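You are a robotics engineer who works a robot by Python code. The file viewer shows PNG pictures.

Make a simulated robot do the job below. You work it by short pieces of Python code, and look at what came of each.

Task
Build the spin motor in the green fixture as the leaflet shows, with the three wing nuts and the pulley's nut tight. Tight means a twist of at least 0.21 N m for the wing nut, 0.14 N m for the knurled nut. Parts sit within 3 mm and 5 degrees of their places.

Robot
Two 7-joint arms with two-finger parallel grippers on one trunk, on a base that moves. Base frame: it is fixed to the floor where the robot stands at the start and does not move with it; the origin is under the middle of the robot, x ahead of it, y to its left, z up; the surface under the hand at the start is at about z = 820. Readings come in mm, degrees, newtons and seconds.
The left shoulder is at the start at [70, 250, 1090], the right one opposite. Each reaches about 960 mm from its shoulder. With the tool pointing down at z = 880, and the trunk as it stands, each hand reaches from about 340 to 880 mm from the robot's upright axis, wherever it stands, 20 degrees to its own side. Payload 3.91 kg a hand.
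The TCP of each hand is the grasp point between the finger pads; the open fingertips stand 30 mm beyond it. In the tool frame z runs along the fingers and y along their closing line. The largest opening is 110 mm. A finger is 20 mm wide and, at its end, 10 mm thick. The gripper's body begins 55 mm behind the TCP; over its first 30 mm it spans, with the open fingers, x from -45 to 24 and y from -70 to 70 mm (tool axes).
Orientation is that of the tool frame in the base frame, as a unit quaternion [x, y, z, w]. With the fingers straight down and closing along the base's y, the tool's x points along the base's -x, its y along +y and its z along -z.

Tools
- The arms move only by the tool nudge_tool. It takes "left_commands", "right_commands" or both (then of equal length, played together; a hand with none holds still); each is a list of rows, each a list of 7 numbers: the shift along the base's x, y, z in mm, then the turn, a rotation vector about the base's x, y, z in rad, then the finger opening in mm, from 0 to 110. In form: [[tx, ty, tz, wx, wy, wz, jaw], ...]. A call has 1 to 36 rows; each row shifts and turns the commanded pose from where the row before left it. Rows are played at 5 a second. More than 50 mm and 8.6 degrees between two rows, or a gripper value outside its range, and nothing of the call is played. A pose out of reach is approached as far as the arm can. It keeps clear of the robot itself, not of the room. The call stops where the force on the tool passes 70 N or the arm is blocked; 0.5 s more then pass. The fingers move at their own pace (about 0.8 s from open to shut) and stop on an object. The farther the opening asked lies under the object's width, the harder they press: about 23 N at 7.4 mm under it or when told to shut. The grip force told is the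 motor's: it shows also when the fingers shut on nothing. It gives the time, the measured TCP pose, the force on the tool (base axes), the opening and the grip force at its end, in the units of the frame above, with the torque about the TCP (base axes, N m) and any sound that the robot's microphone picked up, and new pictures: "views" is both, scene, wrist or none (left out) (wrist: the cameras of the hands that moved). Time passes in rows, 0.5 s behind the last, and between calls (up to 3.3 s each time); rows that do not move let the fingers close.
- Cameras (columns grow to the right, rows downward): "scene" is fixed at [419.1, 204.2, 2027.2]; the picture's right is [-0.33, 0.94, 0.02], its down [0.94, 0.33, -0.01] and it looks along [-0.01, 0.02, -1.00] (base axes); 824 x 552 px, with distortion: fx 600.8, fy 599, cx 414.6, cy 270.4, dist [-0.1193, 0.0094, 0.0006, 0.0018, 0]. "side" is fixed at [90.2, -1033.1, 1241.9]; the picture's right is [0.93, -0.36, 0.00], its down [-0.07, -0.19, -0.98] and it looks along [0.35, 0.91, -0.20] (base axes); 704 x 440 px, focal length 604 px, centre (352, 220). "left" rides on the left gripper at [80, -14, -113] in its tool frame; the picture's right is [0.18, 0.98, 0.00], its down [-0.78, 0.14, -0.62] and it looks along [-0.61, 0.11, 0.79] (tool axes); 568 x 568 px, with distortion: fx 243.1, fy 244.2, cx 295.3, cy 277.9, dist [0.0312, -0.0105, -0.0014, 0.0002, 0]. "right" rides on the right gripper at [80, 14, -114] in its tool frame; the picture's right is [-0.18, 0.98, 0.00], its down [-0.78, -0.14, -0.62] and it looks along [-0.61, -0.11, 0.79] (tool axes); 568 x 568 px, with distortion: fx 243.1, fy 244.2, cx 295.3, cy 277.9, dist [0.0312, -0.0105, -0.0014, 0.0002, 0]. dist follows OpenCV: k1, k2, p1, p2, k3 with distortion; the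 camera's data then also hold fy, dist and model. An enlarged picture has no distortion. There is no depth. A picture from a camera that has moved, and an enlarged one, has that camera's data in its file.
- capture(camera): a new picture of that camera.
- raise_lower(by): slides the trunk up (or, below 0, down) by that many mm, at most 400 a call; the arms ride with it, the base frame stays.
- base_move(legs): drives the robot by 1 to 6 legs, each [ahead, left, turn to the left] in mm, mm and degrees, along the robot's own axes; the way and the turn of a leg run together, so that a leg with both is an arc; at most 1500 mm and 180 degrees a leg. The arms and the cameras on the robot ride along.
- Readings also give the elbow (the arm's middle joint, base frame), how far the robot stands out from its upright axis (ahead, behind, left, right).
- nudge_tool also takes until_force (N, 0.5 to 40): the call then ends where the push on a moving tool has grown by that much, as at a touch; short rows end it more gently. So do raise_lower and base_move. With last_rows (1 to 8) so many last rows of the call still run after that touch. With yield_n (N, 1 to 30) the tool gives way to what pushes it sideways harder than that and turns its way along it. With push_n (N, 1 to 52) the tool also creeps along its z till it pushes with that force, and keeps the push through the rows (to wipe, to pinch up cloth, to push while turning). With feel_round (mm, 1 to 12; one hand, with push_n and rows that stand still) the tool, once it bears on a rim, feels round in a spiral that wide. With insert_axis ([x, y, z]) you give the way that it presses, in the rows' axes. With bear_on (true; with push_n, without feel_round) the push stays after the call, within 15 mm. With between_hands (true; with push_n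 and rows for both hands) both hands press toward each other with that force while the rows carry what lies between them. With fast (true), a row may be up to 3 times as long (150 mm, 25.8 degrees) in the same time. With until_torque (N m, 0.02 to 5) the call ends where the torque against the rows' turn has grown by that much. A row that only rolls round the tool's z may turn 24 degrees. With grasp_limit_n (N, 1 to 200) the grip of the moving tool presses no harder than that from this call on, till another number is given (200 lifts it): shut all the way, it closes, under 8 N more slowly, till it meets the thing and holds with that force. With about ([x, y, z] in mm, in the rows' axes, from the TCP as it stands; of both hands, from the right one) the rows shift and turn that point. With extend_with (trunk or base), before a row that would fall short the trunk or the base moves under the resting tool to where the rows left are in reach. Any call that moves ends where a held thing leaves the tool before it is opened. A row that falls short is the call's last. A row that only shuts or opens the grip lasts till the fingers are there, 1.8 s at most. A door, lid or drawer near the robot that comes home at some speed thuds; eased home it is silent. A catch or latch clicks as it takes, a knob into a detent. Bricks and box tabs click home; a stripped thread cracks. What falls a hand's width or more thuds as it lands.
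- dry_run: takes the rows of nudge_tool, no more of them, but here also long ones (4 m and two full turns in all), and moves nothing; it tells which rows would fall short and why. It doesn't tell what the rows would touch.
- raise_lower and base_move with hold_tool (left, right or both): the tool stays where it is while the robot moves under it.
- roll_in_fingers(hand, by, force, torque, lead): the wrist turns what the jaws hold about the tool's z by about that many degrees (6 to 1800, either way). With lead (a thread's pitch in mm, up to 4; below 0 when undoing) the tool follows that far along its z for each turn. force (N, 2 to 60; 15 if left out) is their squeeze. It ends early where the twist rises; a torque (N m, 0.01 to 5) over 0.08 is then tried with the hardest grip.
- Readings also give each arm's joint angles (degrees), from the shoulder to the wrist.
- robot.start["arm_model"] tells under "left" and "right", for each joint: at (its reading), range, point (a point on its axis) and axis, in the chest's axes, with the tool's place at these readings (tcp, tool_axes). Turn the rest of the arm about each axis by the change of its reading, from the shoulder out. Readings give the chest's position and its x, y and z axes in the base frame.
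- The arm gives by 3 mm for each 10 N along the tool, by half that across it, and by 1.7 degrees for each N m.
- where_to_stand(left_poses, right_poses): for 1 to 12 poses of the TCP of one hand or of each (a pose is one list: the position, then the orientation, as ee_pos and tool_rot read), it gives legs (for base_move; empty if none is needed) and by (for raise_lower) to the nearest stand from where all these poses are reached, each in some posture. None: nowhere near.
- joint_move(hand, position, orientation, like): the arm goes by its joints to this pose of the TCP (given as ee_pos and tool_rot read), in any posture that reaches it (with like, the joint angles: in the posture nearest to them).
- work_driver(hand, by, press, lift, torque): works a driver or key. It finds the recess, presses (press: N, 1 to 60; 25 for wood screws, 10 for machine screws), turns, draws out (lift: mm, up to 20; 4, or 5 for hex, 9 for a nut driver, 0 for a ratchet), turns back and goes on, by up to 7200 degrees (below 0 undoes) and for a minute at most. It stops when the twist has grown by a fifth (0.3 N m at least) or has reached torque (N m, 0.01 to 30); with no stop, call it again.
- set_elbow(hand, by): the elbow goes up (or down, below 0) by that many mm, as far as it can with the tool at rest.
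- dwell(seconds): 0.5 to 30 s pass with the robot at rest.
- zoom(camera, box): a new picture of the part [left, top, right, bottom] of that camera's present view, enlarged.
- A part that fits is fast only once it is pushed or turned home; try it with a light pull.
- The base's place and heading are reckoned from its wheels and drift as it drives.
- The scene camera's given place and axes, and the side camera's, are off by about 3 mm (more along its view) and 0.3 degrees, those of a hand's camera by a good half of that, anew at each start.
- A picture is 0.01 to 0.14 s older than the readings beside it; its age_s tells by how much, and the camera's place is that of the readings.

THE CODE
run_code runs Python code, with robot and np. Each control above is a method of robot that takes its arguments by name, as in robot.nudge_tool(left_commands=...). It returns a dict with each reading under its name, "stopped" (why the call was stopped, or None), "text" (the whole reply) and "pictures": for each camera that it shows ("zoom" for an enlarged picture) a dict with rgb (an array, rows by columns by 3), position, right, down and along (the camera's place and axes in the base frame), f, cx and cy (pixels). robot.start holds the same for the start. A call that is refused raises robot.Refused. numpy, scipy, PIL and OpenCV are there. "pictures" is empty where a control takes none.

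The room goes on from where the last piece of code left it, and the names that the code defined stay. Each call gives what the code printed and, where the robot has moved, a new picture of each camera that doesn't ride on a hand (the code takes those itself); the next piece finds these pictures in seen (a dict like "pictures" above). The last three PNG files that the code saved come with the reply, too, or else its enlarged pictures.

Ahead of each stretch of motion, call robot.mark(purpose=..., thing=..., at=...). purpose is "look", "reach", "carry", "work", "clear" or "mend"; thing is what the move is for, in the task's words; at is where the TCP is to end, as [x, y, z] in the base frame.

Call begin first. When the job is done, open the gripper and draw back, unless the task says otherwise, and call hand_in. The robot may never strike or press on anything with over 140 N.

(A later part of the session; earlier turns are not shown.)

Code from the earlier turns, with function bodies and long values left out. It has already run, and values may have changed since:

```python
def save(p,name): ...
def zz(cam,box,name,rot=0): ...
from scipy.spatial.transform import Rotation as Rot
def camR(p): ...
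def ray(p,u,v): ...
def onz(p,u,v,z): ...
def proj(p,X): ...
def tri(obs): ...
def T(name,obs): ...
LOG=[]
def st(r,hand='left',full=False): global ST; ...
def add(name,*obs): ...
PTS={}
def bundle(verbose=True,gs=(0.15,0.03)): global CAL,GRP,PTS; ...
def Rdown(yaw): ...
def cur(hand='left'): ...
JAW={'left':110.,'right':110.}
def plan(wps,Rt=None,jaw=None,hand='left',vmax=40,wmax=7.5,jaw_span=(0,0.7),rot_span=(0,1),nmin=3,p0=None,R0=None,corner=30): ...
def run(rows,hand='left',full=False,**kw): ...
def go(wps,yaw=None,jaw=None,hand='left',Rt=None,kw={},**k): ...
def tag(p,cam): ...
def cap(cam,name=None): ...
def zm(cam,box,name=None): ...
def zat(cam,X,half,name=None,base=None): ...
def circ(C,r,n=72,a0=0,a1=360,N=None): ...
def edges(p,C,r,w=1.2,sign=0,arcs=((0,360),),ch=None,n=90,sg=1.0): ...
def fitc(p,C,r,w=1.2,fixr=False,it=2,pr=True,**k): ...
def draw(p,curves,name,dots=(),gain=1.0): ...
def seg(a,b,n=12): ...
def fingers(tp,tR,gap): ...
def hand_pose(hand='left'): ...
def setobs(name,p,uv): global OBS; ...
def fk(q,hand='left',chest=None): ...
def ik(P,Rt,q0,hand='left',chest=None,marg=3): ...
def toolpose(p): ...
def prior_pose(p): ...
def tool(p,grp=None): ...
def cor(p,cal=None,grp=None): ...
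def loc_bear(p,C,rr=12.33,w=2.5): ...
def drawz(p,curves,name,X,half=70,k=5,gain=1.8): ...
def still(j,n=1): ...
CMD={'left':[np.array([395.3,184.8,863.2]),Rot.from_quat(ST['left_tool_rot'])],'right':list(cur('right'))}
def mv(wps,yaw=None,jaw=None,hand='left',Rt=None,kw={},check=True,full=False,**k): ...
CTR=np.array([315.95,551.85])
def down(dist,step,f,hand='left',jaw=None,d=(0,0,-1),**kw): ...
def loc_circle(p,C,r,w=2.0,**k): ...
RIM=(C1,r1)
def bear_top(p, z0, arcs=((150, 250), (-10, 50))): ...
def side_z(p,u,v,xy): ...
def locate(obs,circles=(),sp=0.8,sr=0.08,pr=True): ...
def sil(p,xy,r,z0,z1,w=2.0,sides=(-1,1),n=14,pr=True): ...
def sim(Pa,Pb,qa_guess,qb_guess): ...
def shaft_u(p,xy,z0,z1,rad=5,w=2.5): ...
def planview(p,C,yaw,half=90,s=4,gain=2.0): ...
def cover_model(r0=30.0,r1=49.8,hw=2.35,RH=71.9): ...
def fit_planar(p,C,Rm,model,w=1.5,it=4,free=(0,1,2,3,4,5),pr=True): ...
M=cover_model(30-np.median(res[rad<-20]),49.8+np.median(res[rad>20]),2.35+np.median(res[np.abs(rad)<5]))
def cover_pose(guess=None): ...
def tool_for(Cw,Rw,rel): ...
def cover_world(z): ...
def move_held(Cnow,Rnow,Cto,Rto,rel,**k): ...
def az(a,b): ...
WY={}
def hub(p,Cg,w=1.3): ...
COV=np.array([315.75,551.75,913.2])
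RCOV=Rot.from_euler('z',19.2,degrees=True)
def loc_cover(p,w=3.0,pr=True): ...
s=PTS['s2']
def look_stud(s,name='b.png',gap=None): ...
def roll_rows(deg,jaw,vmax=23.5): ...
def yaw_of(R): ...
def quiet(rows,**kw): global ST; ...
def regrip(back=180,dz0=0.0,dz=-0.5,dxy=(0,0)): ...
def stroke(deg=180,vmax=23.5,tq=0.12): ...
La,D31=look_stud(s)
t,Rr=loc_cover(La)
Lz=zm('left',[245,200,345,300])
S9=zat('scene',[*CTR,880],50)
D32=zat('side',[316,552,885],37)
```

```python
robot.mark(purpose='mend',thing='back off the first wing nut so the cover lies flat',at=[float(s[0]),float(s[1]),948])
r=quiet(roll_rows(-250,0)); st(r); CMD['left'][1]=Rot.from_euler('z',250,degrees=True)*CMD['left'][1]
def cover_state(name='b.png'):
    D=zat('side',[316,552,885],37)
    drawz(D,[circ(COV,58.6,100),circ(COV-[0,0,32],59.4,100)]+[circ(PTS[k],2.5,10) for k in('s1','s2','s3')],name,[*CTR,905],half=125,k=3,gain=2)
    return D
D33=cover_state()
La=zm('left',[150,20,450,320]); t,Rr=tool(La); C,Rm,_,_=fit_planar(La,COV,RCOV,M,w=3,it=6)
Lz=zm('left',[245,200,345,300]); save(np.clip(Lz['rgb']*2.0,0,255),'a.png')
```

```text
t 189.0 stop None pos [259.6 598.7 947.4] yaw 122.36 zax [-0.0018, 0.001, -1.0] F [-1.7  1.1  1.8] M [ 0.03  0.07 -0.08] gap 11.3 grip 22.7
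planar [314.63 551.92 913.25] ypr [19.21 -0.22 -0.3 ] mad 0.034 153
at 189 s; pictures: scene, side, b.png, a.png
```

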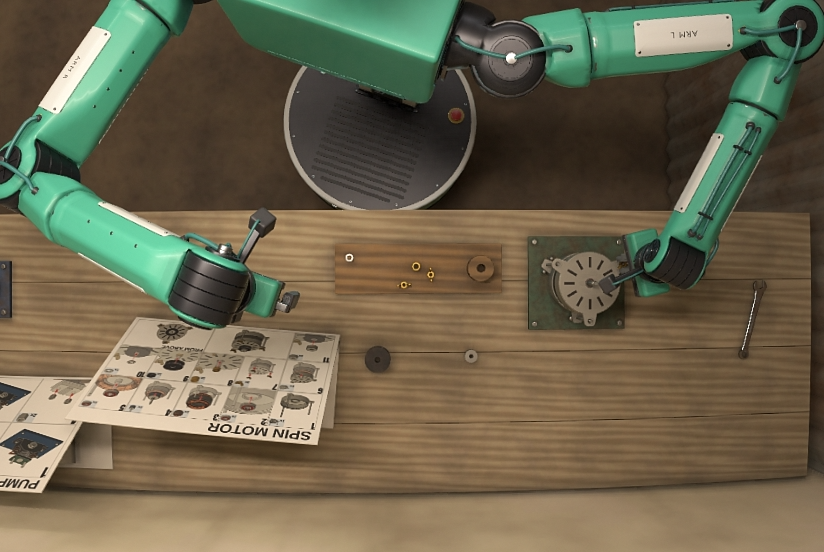

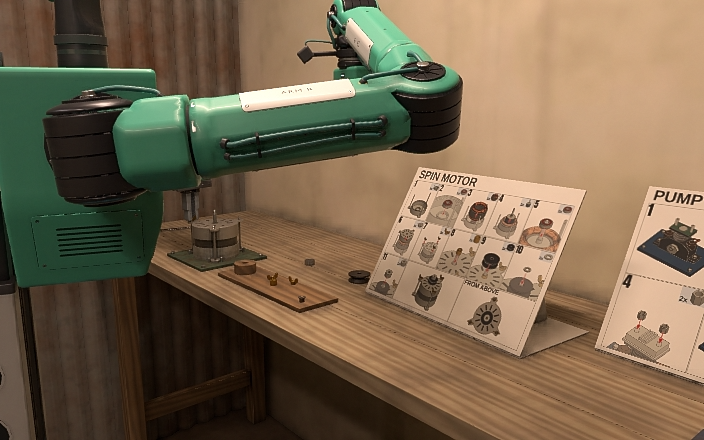

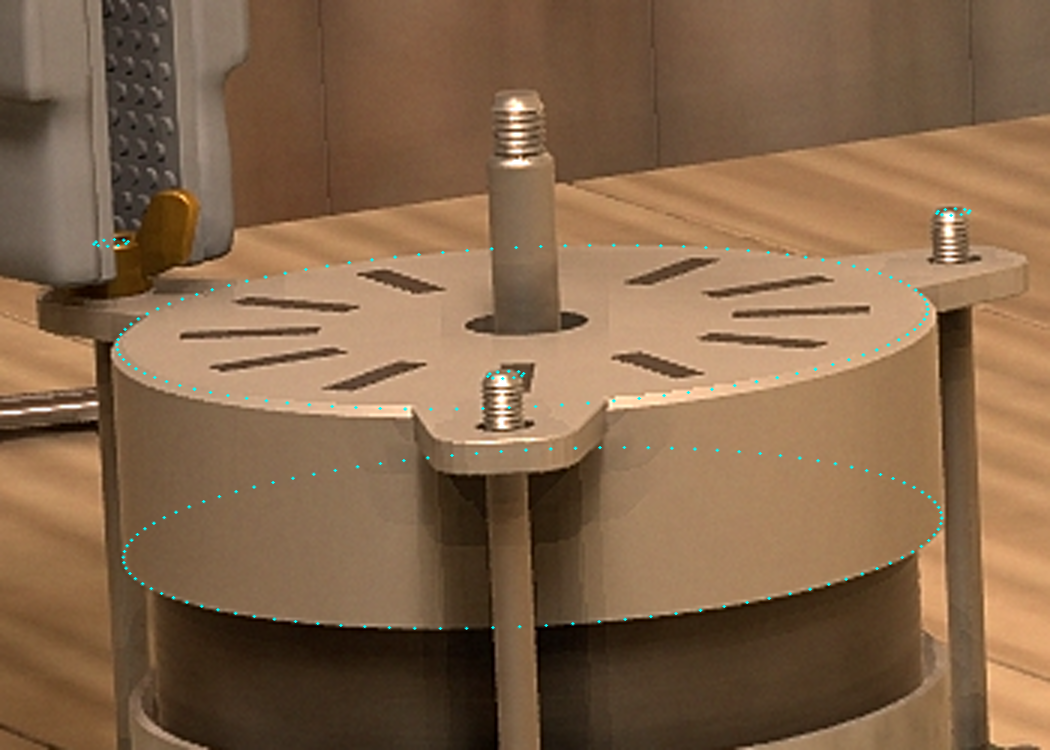

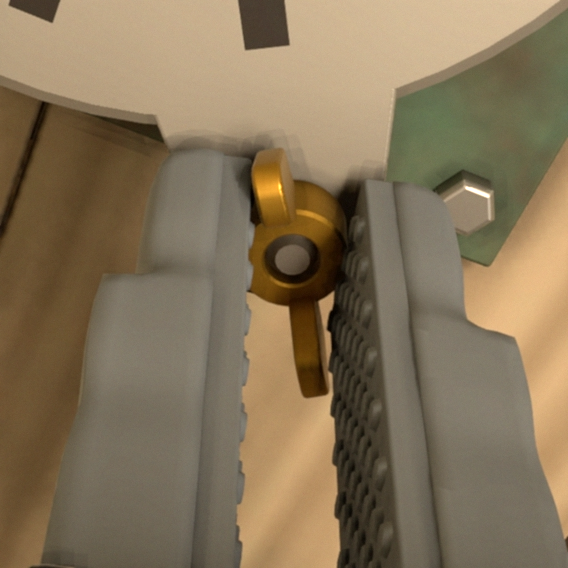

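```python
t,Rr=loc_cover(La); CMD['left']=[t.copy(),Rdown(yaw_of(Rr))]
NUTYAW={'s2':yaw_of(Rr)+20}
robot.mark(purpose='clear',thing='first wing nut',at=[float(s[0]),float(s[1]),1000])
r=run(still(24,1))
def reach_nut(k,yaw,via,jaw=20):
    w=PTS[k]; c=CMD['left'][0]
    r=mv([[c[0],c[1],1002]]+via+[[w[0],w[1],905],[w[0],w[1],880]],yaw,jaw,corner=18,rot_span=(0.12,0.88),vmax=36,wmax=8,jaw_span=(0.2,0.8))
    if r:
        La=zm('left',[245,190,345,290]); t,Rr=tool(La); C,C2=hub(La,w,w=1.8)
        draw(La,[circ(C2,6.4,30),circ(C,3.4,20)]+fingers(t,Rr,jaw),'a.png',gain=1.7)
        return t,C,C2
w=PTS['wn2']; robot.mark(purpose='reach',thing='second wing nut',at=[float(w[0]),float(w[1]),861.5])
t,C,C2=reach_nut('wn2',WY['wn2'],[[345,420,1002]])
print(t); D34=zat('side',[390,250,850],37); drawz(D34,fingers(t,tool(cap('left'))[1],20)+[circ(w,6.3,20)],'b.png',w+[0,0,8],half=60,k=5,gain=2.5)
```

```text
by cover: shift [ 1.12 -0.16 -0.    0.    0.   -0.02] mad 0.060 153 tool [261.19 598.51 947.76]
t 189.5 stop None pos [260.8 599.3 947.5] yaw 122.36 zax [-0.0018, 0.001, -1.0] F [-0.3 -0.1 -0.1] M [-0.02  0.02 -0.02] gap 24.4 grip 0.0
  | left joints allow a turn about the tool's z of: [300.0, -40.0]
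t 194.0 stop None pos [396.3 264.  878.9] yaw 22.84 zax [0.0012, 0.0043, -1.0] F [-0.2 -0.7 -0.6] M [-0.02  0.02  0.  ] gap 20.3 grip 0.0
  | left joints allow a turn about the tool's z of: [260.0, -80.0]
  joints [64.4, 63.9, -81.9, 133.4, 71.4, -86.9, 92.1] cmd [398.11 264.85 880.  ]
hub bore [398.05 264.82 837.16] 3.42 outer [398.15 264.89 837.16] 6.26 in tool [-0.93  0.29 42.56] [-1.05  0.32 42.56]
[397.29 263.99 879.72]
at 194 s; pictures: scene, side, a.png, b.png
```

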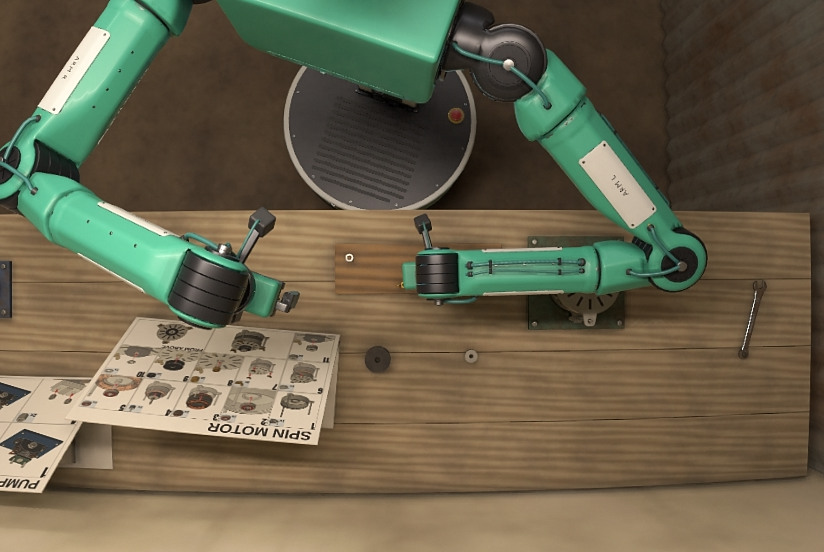

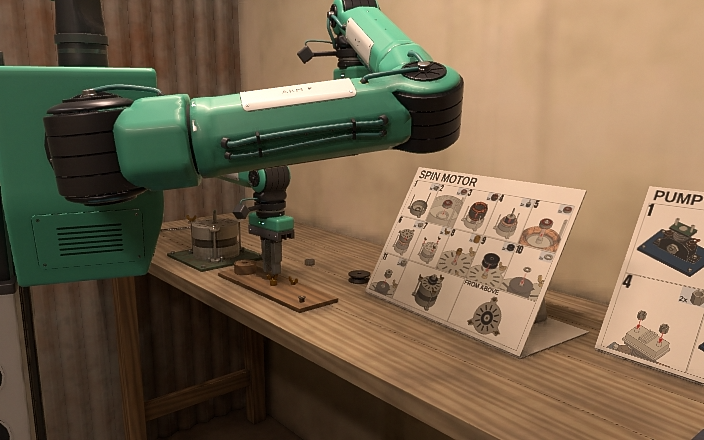

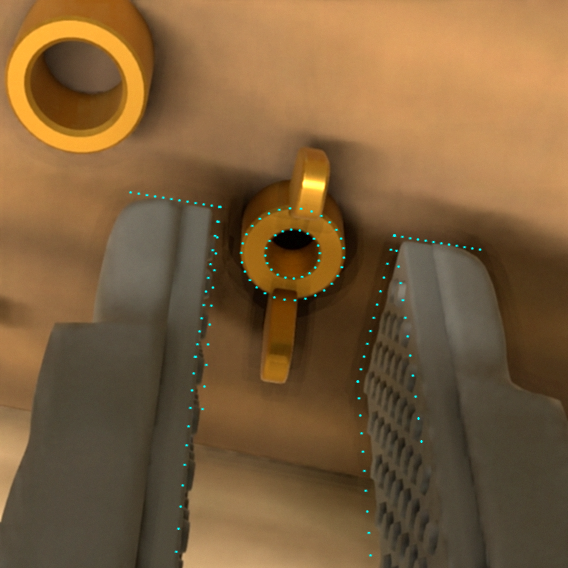

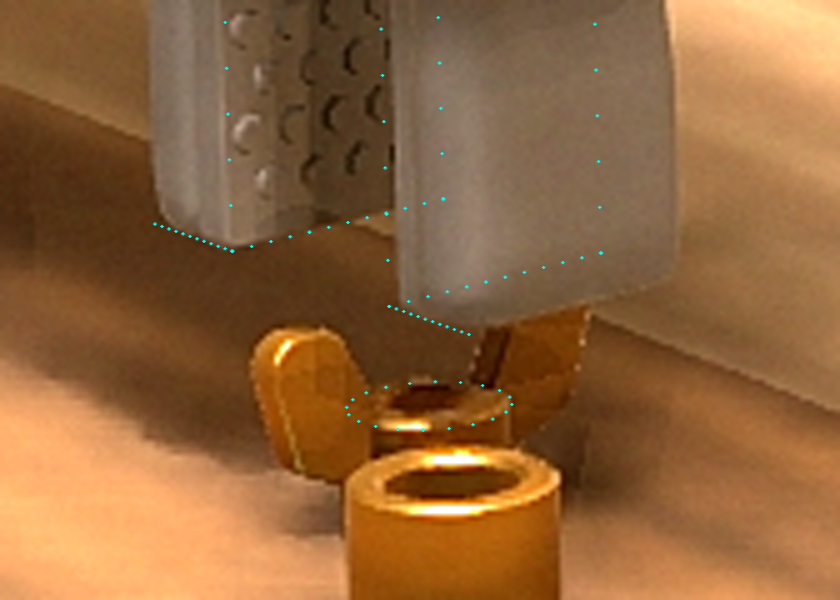

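```python
def sink_nut(k,t,C2,zt):
    CMD['left'][0]=t.copy()
    r=mv([[C2[0],C2[1],t[2]-8],[C2[0],C2[1],zt]],jaw=19,vmax=8)
    La=zm('left',[245,200,345,300]); t,Rr=tool(La); print(t)
    D=zat('side',PTS[k]+[0,0,10],37)
    C,C2=hub(La,t+Rr.apply([0,0,24.4]),w=1.8)
    draw(La,[circ(C2,6.3,30),circ(C,3.4,20)]+fingers(t,Rr,19),'a.png',gain=1.7)
    drawz(D,fingers(t,Rr,19)+[circ(PTS[k],6.3,20)],'b.png',PTS[k],half=50,k=6,gain=2.5)
    return t,Rr,Rr.inv().apply(C2-t)
t,Rr,off=sink_nut('wn2',t,C2,861.5)
```

```text
t 195.1 stop None pos [398.  265.7 861. ] yaw 22.84 zax [-0.0008, 0.0039, -1.0] F [ 0.5 -0.1 -0.7] M [0.02 0.   0.  ] gap 19.4 grip 0.0
  | left joints allow a turn about the tool's z of: [260.0, -80.0]
  joints [62.5, 63.7, -82.8, 132.0, 69.2, -85.3, 91.4] cmd [398.15 264.89 861.5 ]
[399.19 265.23 861.7 ]
hub bore [398.23 264.43 837.3 ] 3.41 outer [397.99 264.3  837.3 ] 6.49 in tool [ 1.17 -0.46 24.4 ] [ 1.44 -0.49 24.4 ]
at 195 s; pictures: scene, side, a.png, b.png
```

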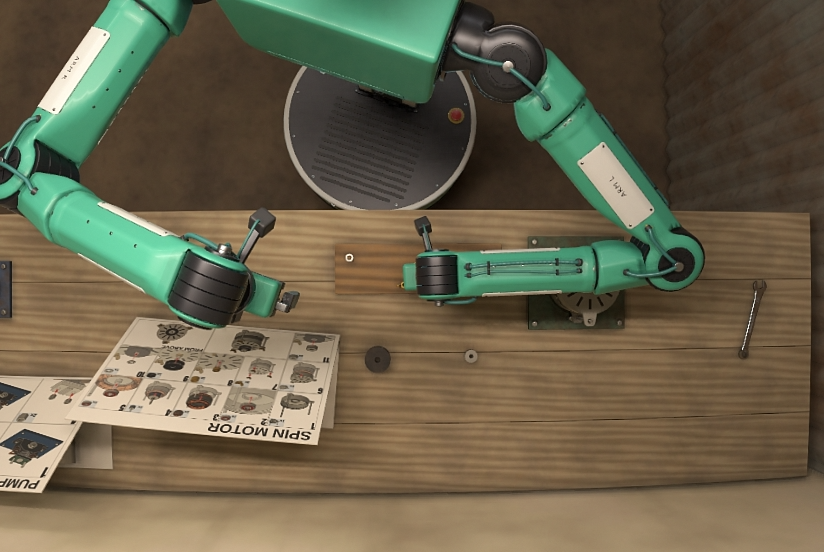

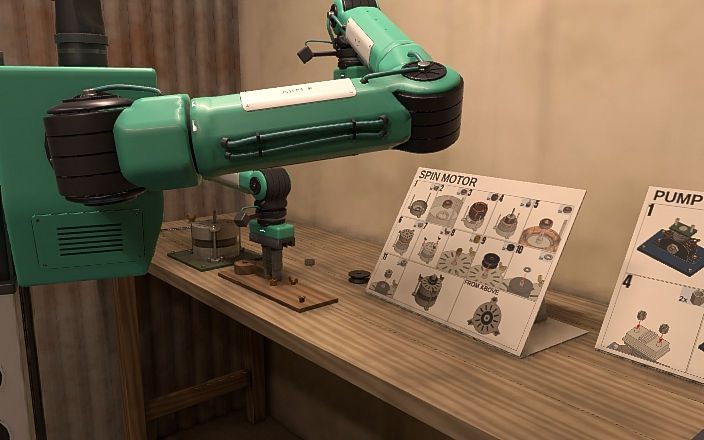

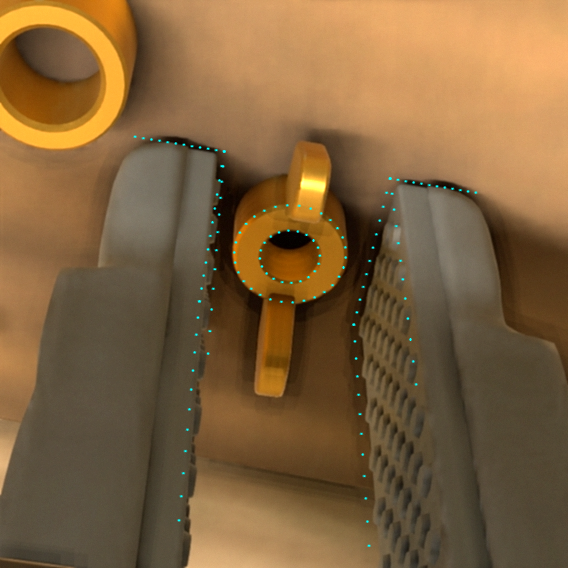

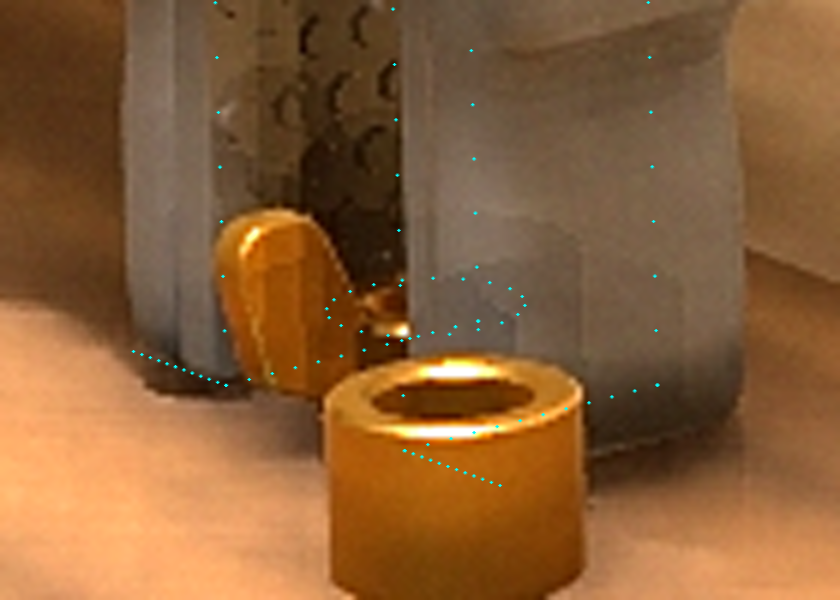

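```python
def grip_nut(Rr,off):
    fw=Rr.apply([off[0]*0.9,off[1]*0.8,0]); fw[2]=0
    r=run([[*map(float,fw),0,0,0,18.],[0,0,0,0,0,0,17.],[0,0,0,0,0,0,0.]]); CMD['left'][0]=CMD['left'][0]+fw
    La=zm('left',[245,200,345,300]); t,Rr=tool(La)
    C,C2=hub(La,t+Rr.apply([0,0,24.4]),w=1.5)
    draw(La,[circ(C2,6.3,30),circ(C,3.4,20)],'c.png',gain=1.7)
    return Rr.inv().apply((C+C2)/2-t),t
NT,t=grip_nut(Rr,off); print(NT)
CMD['left'][0]=np.array([398.1,264.8,861.6])
def carry_nut(k,yaw,via):
    s=PTS[k]; c=CMD['left'][0]
    r=mv([[c[0],c[1],900]]+via+[[s[0],s[1],985],[s[0],s[1],957.5]],yaw,corner=22,vmax=36,wmax=8,rot_span=(0.08,0.9))
    if r:
        La=zm('left',[130,60,470,400]); t,Rr=loc_cover(La)
        nb=t+Rr.apply(NT+[0,0,8.2]); print('nut bottom',nb,'stud',s)
        draw(La,[circ(s,2.2,12),circ([s[0],s[1],913.2],4.1,16),circ(COV,58.6,100)],'a.png',gain=1.5)
        D=zat('side',[s[0],s[1],930],37); drawz(D,fingers(t,Rr,12.4)+[circ(s,2.2,12),circ(nb,6.3,20)],'b.png',s+[0,0,8],half=50,k=6,gain=2.2)
        return t,Rr,nb
s=PTS['s3']; robot.mark(purpose='carry',thing='second wing nut onto its stud',at=[float(s[0]),float(s[1]),950])
t,Rr,nb=carry_nut('s3',125,[[395,420,985]])
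```

```text
t 196.2 stop None pos [396.3 262.4 861. ] yaw 22.96 zax [-0.0047, 0.0031, -1.0] F [-0.2 -0.5  0.3] M [ 0.   -0.01 -0.01] gap 12.1 grip 23.1
  | left joints allow a turn about the tool's z of: [270.0, -80.0]
hub bore [398.19 263.75 837.17] 3.53 outer [398.21 263.8  837.17] 6.25 in tool [-1.22  0.25 24.4 ] [-1.25  0.3  24.4 ]
[-1.23  0.27 24.4 ]
t 200.5 stop None pos [381.9 574.6 957.2] yaw 124.97 zax [0.0009, 0.0018, -1.0] F [ 0.2  0.4 -1.3] M [0.04 0.   0.  ] gap 12.1 grip 22.6
  | left joints allow a turn about the tool's z of: [310.0, -30.0]
  joints [68.9, 100.4, -76.8, 114.8, 90.0, -81.5, 139.8] cmd [383.99 575.43 957.5 ]
by cover: shift [ 0.92  0.53 -0.08  0.    0.    0.27] mad 0.127 150 tool [384.14 575.32 957.44]
nut bottom [383.25 576.19 924.85] stud [383.99 575.43 920.7 ]
at 200 s; pictures: scene, side, c.png, a.png, b.png
```

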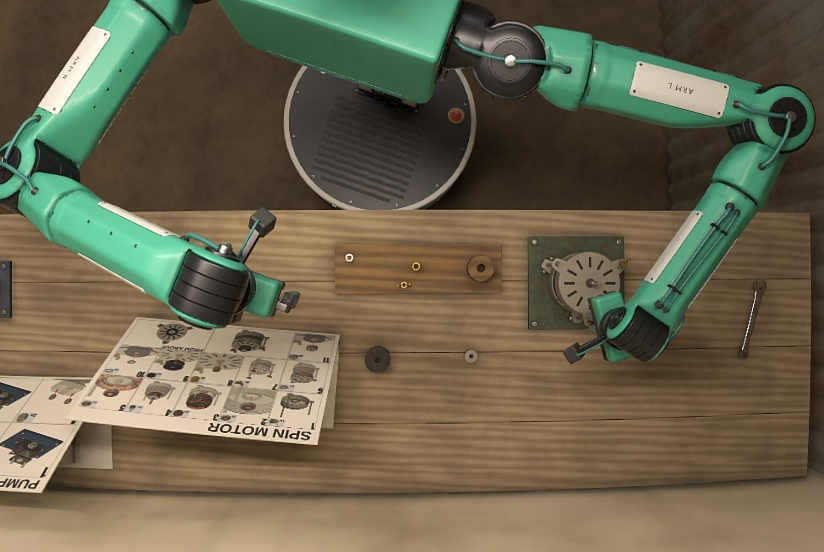

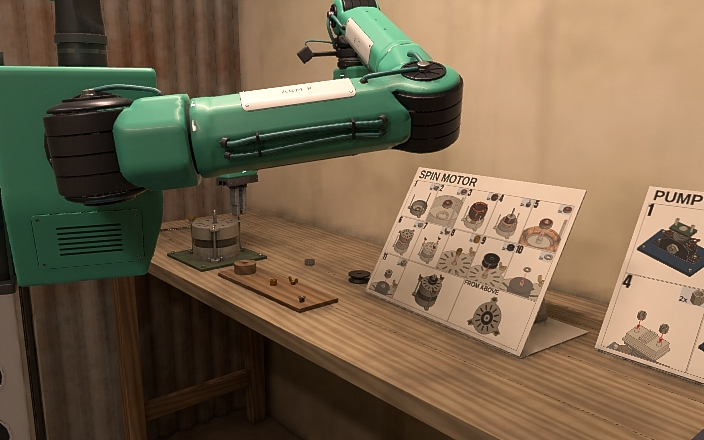

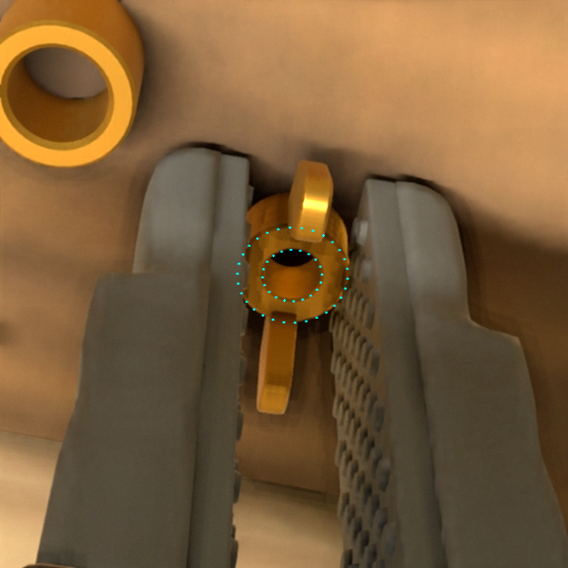

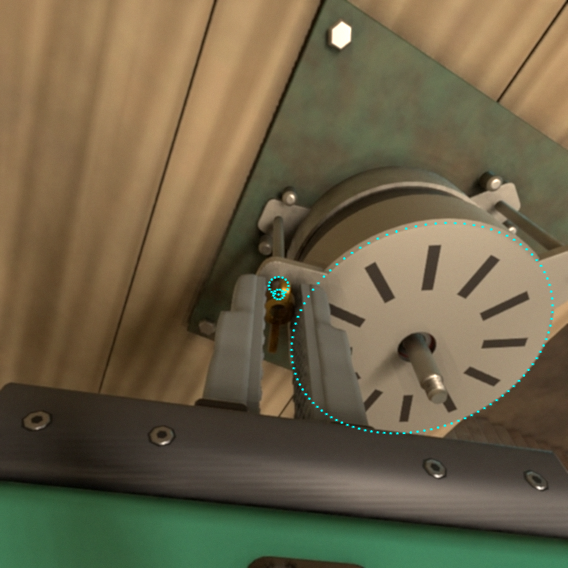

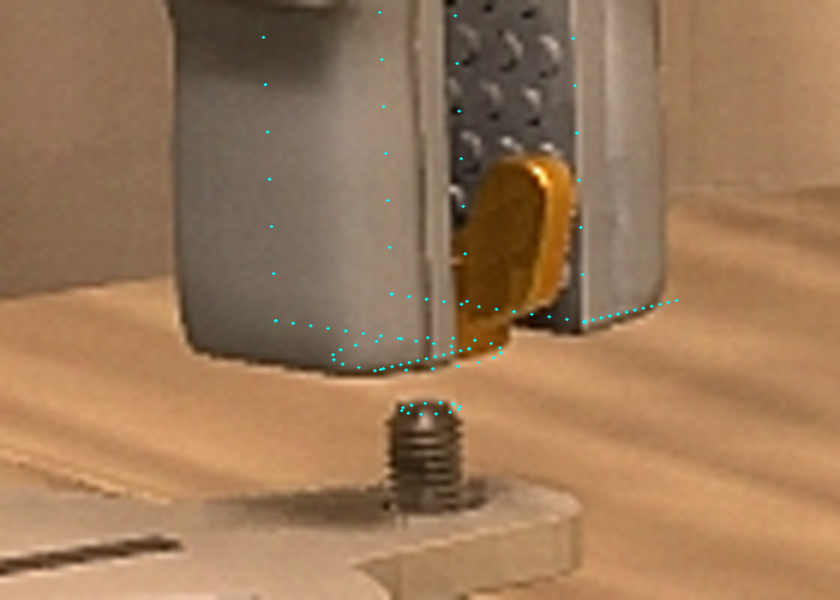

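```python
NT=np.array([-0.9,0.22,23.9])
CMD['left'][0]=t.copy()
def set_and_start(s,dxy,first):
    r=mv([CMD['left'][0]+[dxy[0],dxy[1],-1.5]],vmax=2,nmin=2)
    r=down(9,0.8,4)
    La=zm('left',[130,60,470,400]); t,Rr=loc_cover(La); nb=t+Rr.apply(NT+[0,0,8.2]); print('nut bottom',nb)
    return t,Rr,nb
t,Rr,nb=set_and_start(s,(0.2,-0.3),290)
if nb[2]<919:
    robot.mark(purpose='work',thing='screw on the second wing nut',at=[float(s[0]),float(s[1]),947])
    ab=Rr.apply(NT); ab=[float(ab[0]),float(ab[1]),0.]
    try: r=run(still(0,1)+roll_rows(290,0),push_n=4,until_torque=0.2,about=ab)
    except robot.Refused as e:
        print('refused',e); r=run(roll_rows(280,0,8.3),push_n=4,until_torque=0.2,about=ab)
    La,D31=look_stud(s); t2,R2=loc_cover(La); print('nut bottom',t2+R2.apply(NT+[0,0,8.2]),yaw_of(R2),ST['left_joint angles'])
    Lz=zm('left',[245,200,345,300]); save(np.clip(Lz['rgb']*2.0,0,255),'a.png')
```

```text
t 201.3 stop None pos [383.  575.4 956.6] yaw 124.97 zax [0.0009, 0.0018, -1.0] F [-0.4 -0.8  0.3] M [-0.02  0.01  0.01] gap 12.1 grip 23.0
  | left joints allow a turn about the tool's z of: [310.0, -30.0]
  joints [68.8, 100.3, -76.9, 114.7, 89.9, -81.4, 139.8] cmd [384.34 575.02 955.94]
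t 203.6 stop stopped in row 9 (left hand): the force on the tool changed by as much as was asked; the commanded pose now lies on the row's line, as far along as the tool got pos [382.4 574.5 948.7] yaw 124.97 zax [-0.0027, -0.0008, -1.0] F [-0.9 -1.9  0.6] M [-0.04  0.05  0.  ] gap 12.1 grip 22.8
  | left joints allow a turn about the tool's z of: [310.0, -30.0]
  | stopped in row 9 (left hand): the force on the tool changed by as much as was asked; the commanded pose now lies on the row's line, as far along as the tool got
by cover: shift [0.39 1.14 0.56 0.   0.   0.16] mad 0.110 148 tool [384.   575.41 949.37]
nut bottom [383.22 576.   917.27]
t 207.3 stop None pos [381.9 574.4 948.2] yaw -165.18 zax [-0.0069, -0.009, -0.9999] F [-2.2 -5.2  3.1] M [-0.05  0.04  0.01] gap 12.1 grip 22.5
  | left joints allow a turn about the tool's z of: [20.0, -320.0]
by cover: shift [ 0.66  1.32 -1.25  0.    0.   -0.33] mad 0.102 29 tool [383.5  576.05 947.51]
nut bottom [382.51 575.29 915.42] -165.48867101198826 [56.7, 100.8, -67.9, 113.9, 91.7, -77.9, -151.1]
at 207 s; pictures: scene, side, b.png, a.png
```

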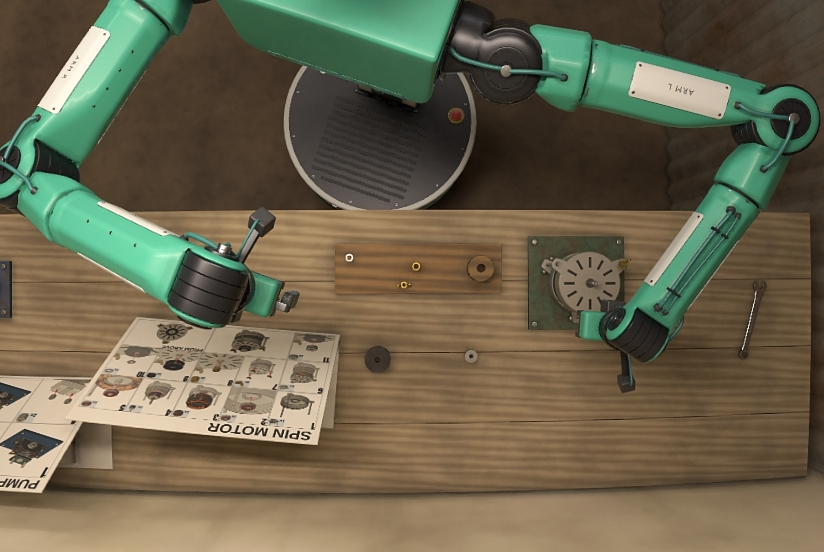

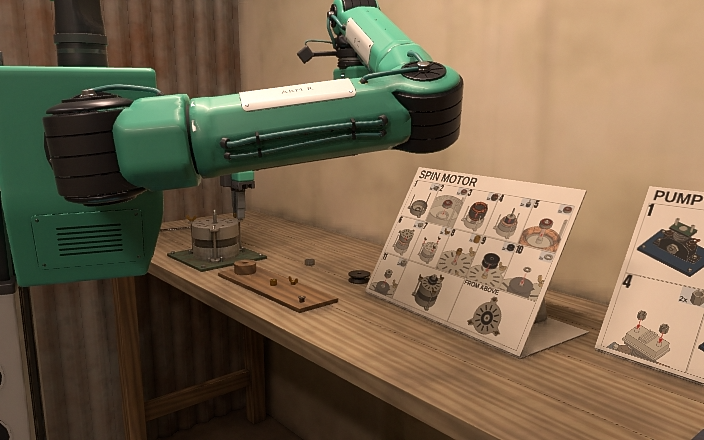

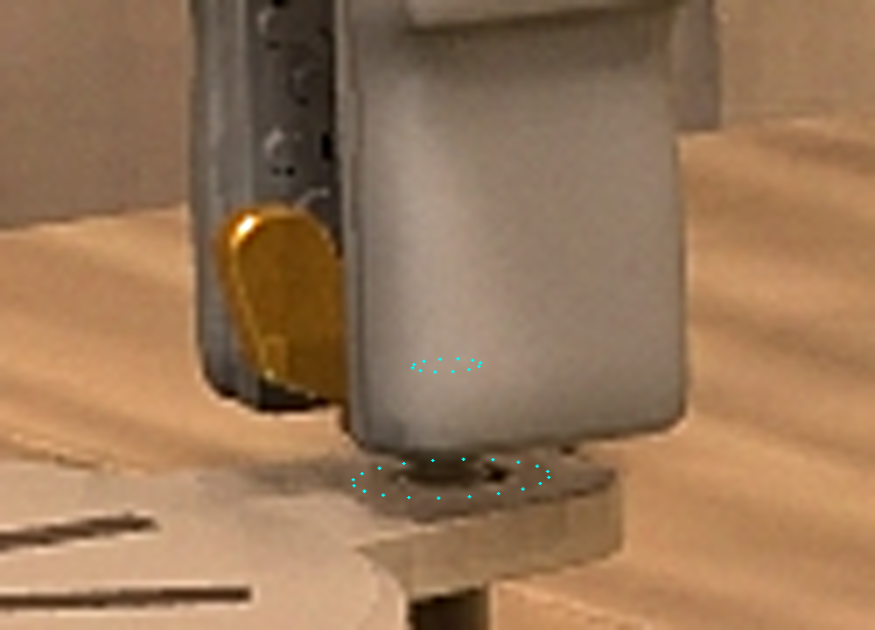

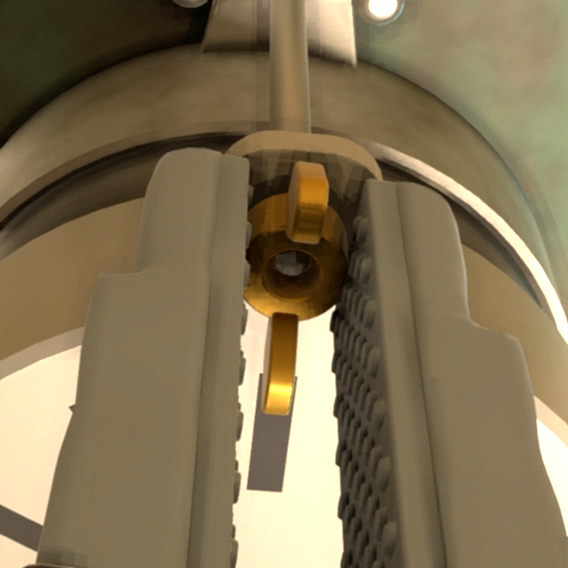

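```python
CMD['left']=[np.array([384.0,575.4,946.8]),Rdown(125-290)]
def run_down(n,dxy):
    tot=0
    for i in range(n):
        r=regrip(dz0=1.5 if i==0 else 0,dz=0.7 if i==0 else -0.45,dxy=dxy if i==0 else (0,0))
        print('   regrip gap',r['left_finger_gap'],'F',r['left_ft_force'])
        r,a=stroke(); tot+=a
        if r['stopped']: break
    return tot
print(run_down(6,(-0.9,-0.8)))
La,D31=look_stud(s); D33=cover_state('c.png')
Lz=zm('left',[245,200,345,300]); save(np.clip(Lz['rgb']*2.0,0,255),'a.png')
```

```text
regrip gap 12.1 F [-0.1, -3.6, 0.0]
t 212.9 turned 180 z [381.7, 575.4, 948.3] F [-0.1, -3.0, 0.0] M [0.0, 0.02, 0.04] gap 12.1 j7 -150.9 None
   regrip gap 12.1 F [0.0, 0.6, 0.7]
t 218.6 turned 180 z [382.7, 575.9, 948.5] F [0.8, 0.1, 0.4] M [-0.02, -0.03, 0.06] gap 12.0 j7 -150.6 None
   regrip gap 12.0 F [0.4, -1.4, -0.5]
t 224.4 turned 180 z [383.0, 576.5, 946.1] F [-0.6, -3.4, -0.3] M [0.02, -0.07, 0.06] gap 11.4 j7 -151.0 None
   regrip gap 11.4 F [0.9, -1.5, -0.7]
t 230.3 turned 180 z [381.9, 575.0, 947.0] F [-3.5, -1.0, -2.0] M [-0.03, 0.16, 0.05] gap 11.4 j7 -150.7 None
   regrip gap 11.5 F [-0.8, -1.3, 0.5]
t 236.1 turned 180 z [381.4, 575.7, 945.7] F [-0.2, 1.5, 0.6] M [-0.01, -0.04, 0.01] gap 11.4 j7 -150.3 None
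   regrip gap 11.5 F [1.7, 0.0, -0.2]
t 241.9 turned 180 z [382.0, 576.0, 946.7] F [-2.0, -3.2, 0.8] M [-0.04, 0.17, 0.04] gap 11.5 j7 -150.8 None
1080.9549410887648
at 242 s; pictures: scene, side, b.png, c.png, a.png
```

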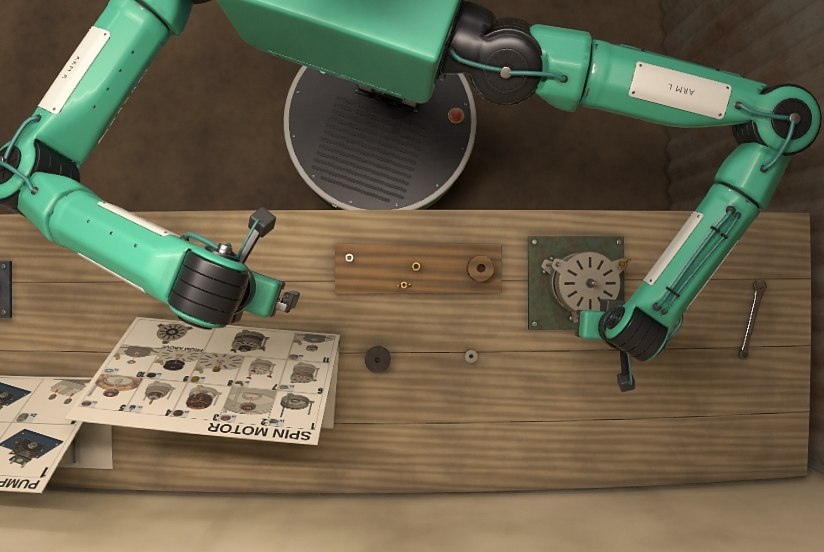

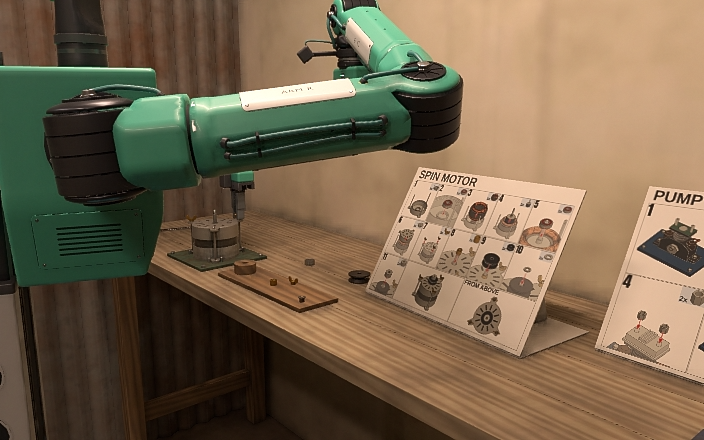

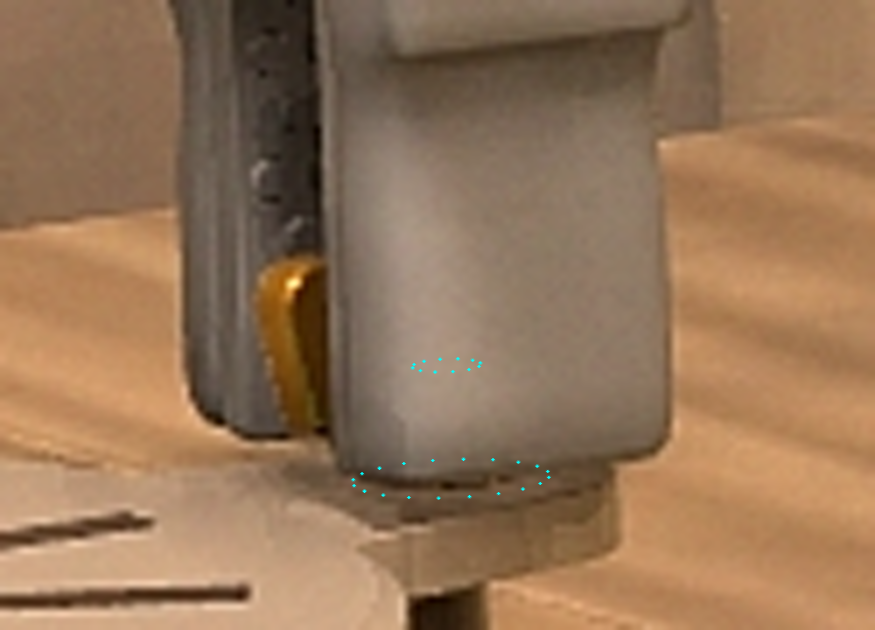

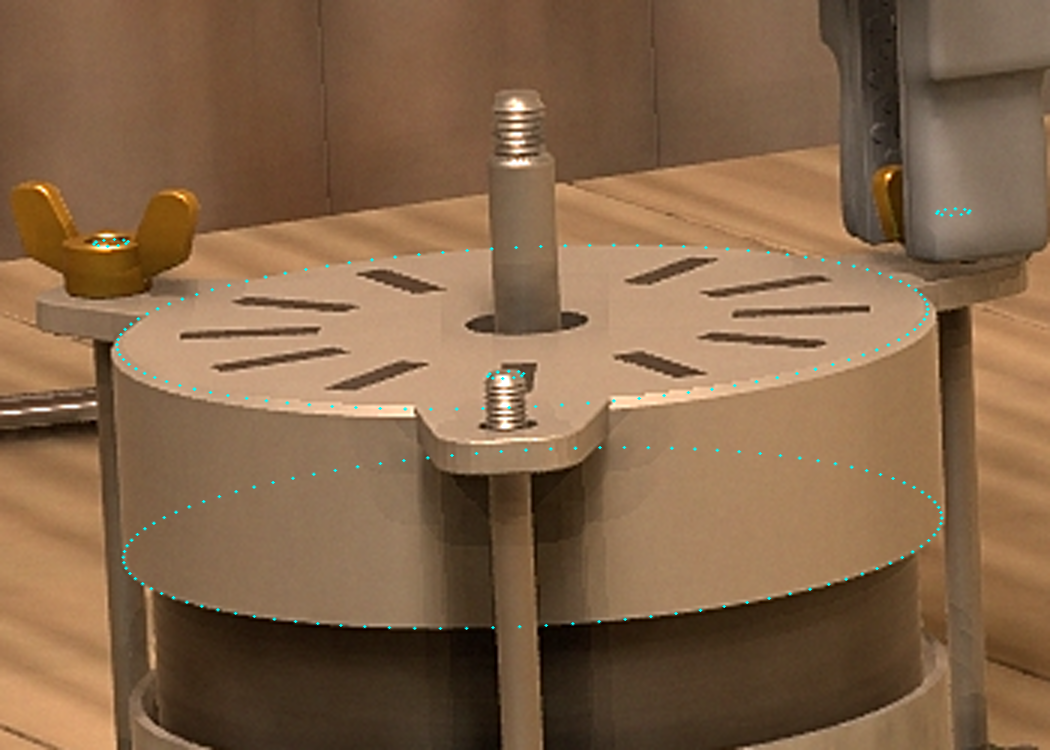

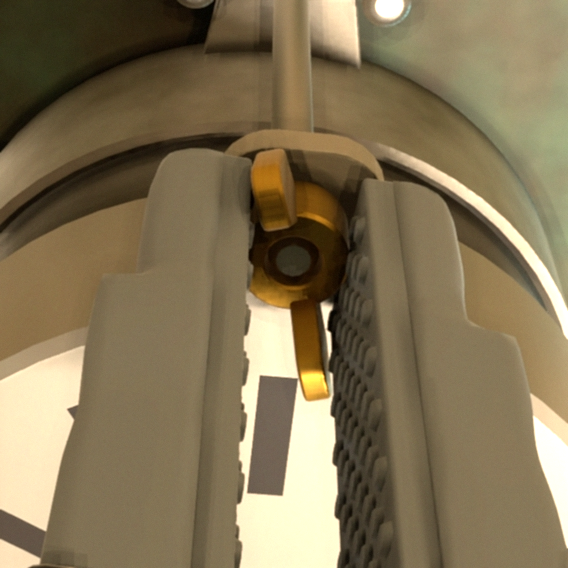

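```python
NUTYAW['s3']=yaw_of(cur()[1])+20
robot.mark(purpose='clear',thing='second wing nut',at=[float(s[0]),float(s[1]),1000])
r=run(still(24,1))
CMD['left'][0]=np.array([383.3,575.5,947.0])
w=PTS['wn1']; robot.mark(purpose='reach',thing='third wing nut',at=[float(w[0]),float(w[1]),861.5])
t,C,C2=reach_nut('wn1',WY['wn1']-180,[[405,420,990]])
print(t); D34=zat('side',[420,230,850],37); drawz(D34,fingers(t,tool(cap('left'))[1],20)+[circ(w,6.3,20)],'b.png',w+[0,0,8],half=60,k=5,gain=2.5)
```

```text
t 242.6 stop None pos [382.4 576.3 946.4] yaw -165.30 zax [-0.0015, -0.0042, -1.0] F [-0.1 -0.4 -1.3] M [-0.01 -0.04  0.04] gap 24.1 grip 0.1
  | left joints allow a turn about the tool's z of: [20.0, -320.0]
t 246.9 stop None pos [434.1 220.4 877.5] yaw -65.92 zax [0.0044, -0.0005, -1.0] F [ 0.  -0.7 -0.3] M [ 0.01 -0.03 -0.02] gap 19.8 grip 0.1
  | left joints allow a turn about the tool's z of: [180.0, -180.0]
  joints [54.5, 52.8, -68.4, 127.3, 68.5, -96.3, 3.2] cmd [434.69 221.1  880.  ]
hub bore [434.78 220.5  837.13] 3.52 outer [434.73 220.54 837.13] 6.14 in tool [-0.14  0.14 41.12] [-0.08  0.12 41.12]
[434.41 220.51 878.25]
at 247 s; pictures: scene, side, a.png, b.png
```

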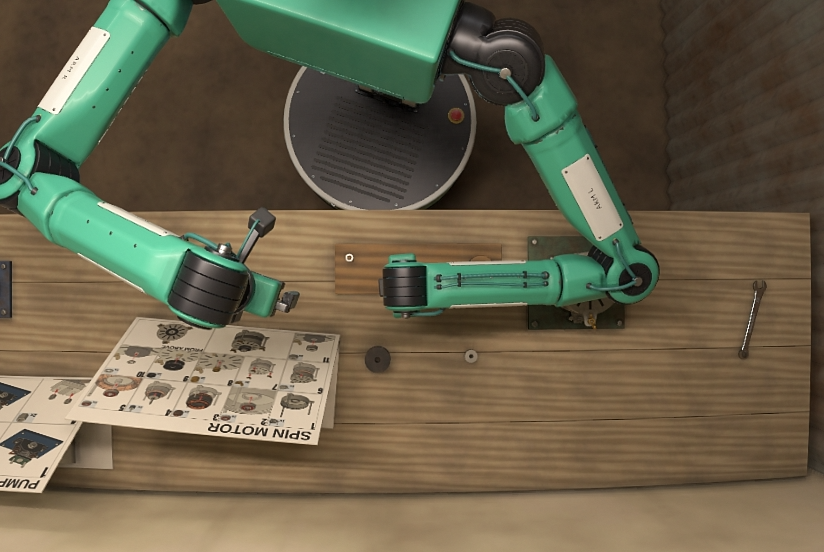

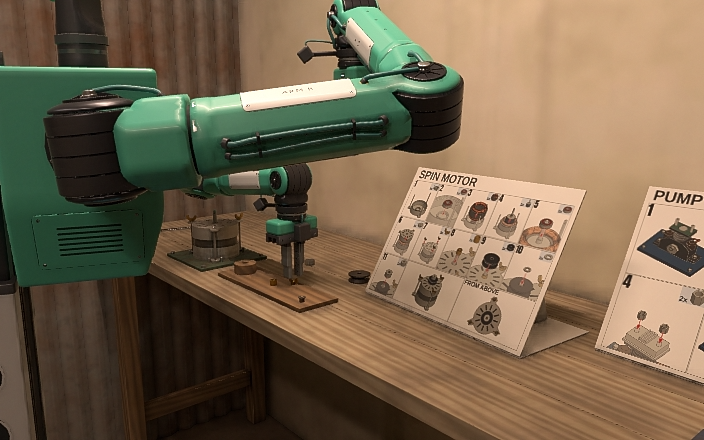

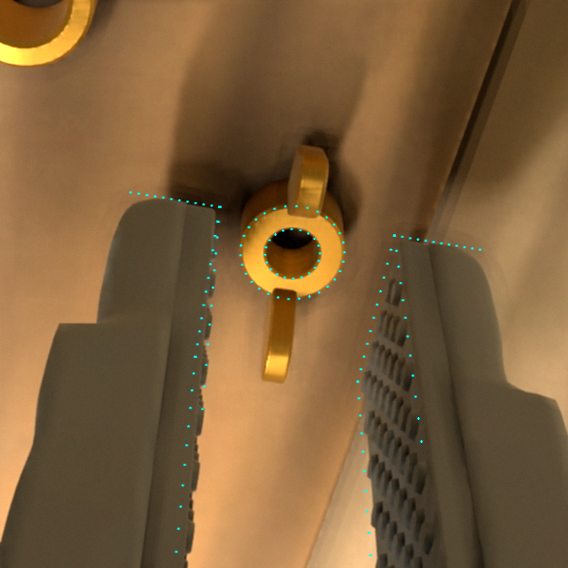

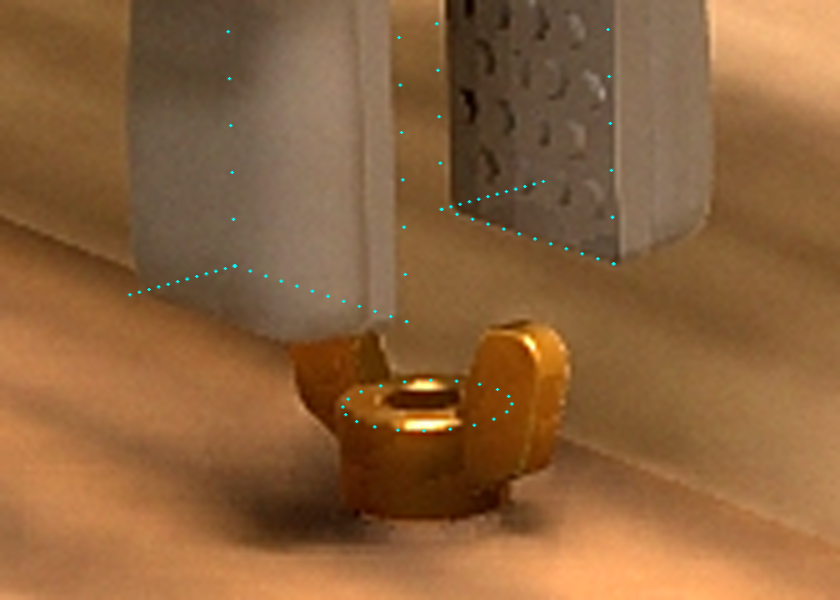

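```python
print(ST['left_elbow'],ST['chest position'])
p,R_,pts=fk(ST['left_joint angles']); print(np.round(pts))
for e in LOG[-60::4]: print(e['time_s'],e['left_elbow'],e['left_joint angles'])
Dq=zm('side',[170,150,310,260],'a.png')
```

```text
[284.0, 557.3, 1034.8] [2.0, 0.3, 1178.5]
[[  70.  174. 1178.]
 [  70.  249. 1178.]
 [ 129.  345. 1136.]
 [ 284.  557. 1036.]
 [ 343.  453. 1041.]
 [ 431.  219. 1069.]
 [ 432.  219. 1014.]]
93.2 [212.8, 624.4, 1171.6] [89.4, 72.0, -108.8, 52.8, 102.1, -74.6, 36.1]
99.9 [220.1, 619.3, 1166.1] [87.4, 70.8, -109.7, 51.1, 103.7, -72.5, 35.4]
109.9 [24.8, 647.6, 1167.5] [101.5, 99.5, -109.6, 113.4, 86.0, -84.9, 32.7]
119.5 [-44.5, 631.3, 1154.7] [101.0, 110.1, -106.4, 125.2, 83.3, -87.1, 34.9]
129.6 [-113.3, 602.5, 1135.3] [102.4, 120.5, -102.7, 124.3, 83.6, -92.0, 143.6]
140.2 [-102.9, 611.2, 1225.9] [75.3, 119.2, -88.4, 124.0, 89.7, -76.8, 28.4]
152.7 [-98.1, 607.1, 1233.7] [72.5, 119.2, -86.7, 124.1, 90.3, -75.5, 28.6]
164.1 [-101.1, 608.6, 1237.6] [72.0, 119.2, -86.5, 123.9, 90.6, -75.1, 28.5]
175.7 [-100.6, 608.6, 1231.4] [73.0, 119.2, -87.4, 123.9, 90.1, -75.3, 28.5]
189.0 [-100.5, 607.6, 1232.8] [71.7, 119.3, -86.3, 124.1, 90.5, -74.9, 127.4]
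195.1 [242.9, 600.1, 1089.6] [62.5, 63.7, -82.8, 132.0, 69.2, -85.3, 91.4]
203.6 [23.6, 646.6, 1197.6] [68.2, 100.3, -77.5, 114.5, 89.7, -80.4, 139.7]
216.4 [24.9, 647.1, 1220.3] [54.4, 101.2, -66.0, 114.4, 91.5, -77.3, 29.7]
227.9 [27.6, 647.3, 1216.9] [57.1, 100.8, -68.7, 114.1, 91.0, -77.4, 29.2]
239.7 [27.3, 644.9, 1216.7] [54.9, 101.1, -66.4, 114.3, 91.4, -77.5, 29.6]
at 247 s; pictures: a.png
```

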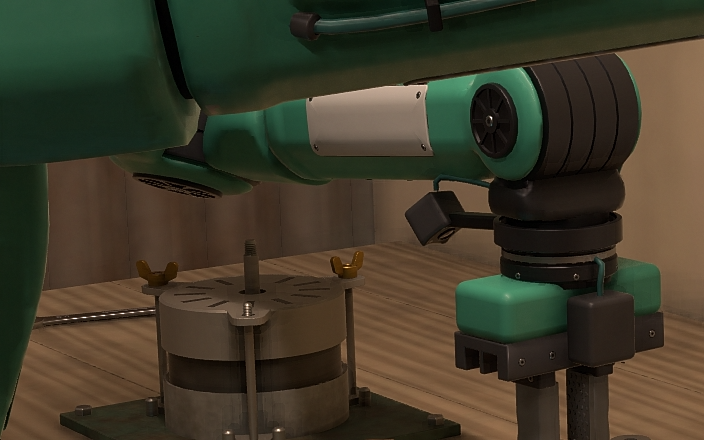

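```python
r=robot.set_elbow(hand='left',by=150); st(r); print(r['left_elbow'],r['left_joint angles'])
La=zm('left',[245,190,345,290]); t,Rr=tool(La); print(t); C,C2=hub(La,w,w=1.8)
tgt=t+0.7*(C2-t)
t,Rr,off=sink_nut('wn1',t,tgt,861.5)
```

```text
t 248.6 stop None pos [433.9 220.6 877.7] yaw -65.92 zax [0.0044, -0.0005, -1.0] F [ 0.3  0.1 -0.3] M [0.02 0.   0.01] gap 19.8 grip 0.0
[328.1, 554.9, 1189.7] [94.5, 52.2, -114.9, 127.4, 78.4, -71.4, 10.5]
[434.19 220.69 878.38]
hub bore [434.73 220.43 837.13] 3.53 outer [434.7  220.49 837.13] 6.13 in tool [-0.41  0.19 41.25] [-0.35  0.19 41.25]
t 249.8 stop None pos [434.  221.6 862.6] yaw -65.92 zax [0.0044, -0.0005, -1.0] F [ 0.4 -0.2  0.1] M [ 0.   -0.03  0.  ] gap 19.8 grip 0.0
  | left joints allow a turn about the tool's z of: [180.0, -160.0]
  joints [92.5, 51.7, -115.4, 126.3, 76.5, -70.4, 10.7] cmd [434.55 220.55 861.5 ]
[434.62 220.98 862.7 ]
hub bore [433.86 220.9  838.3 ] 3.50 outer [433.79 220.93 838.3 ] 6.12 in tool [ 0.22 -0.82 24.4 ] [ 0.28 -0.86 24.4 ]
at 250 s; pictures: scene, side, a.png, b.png
```

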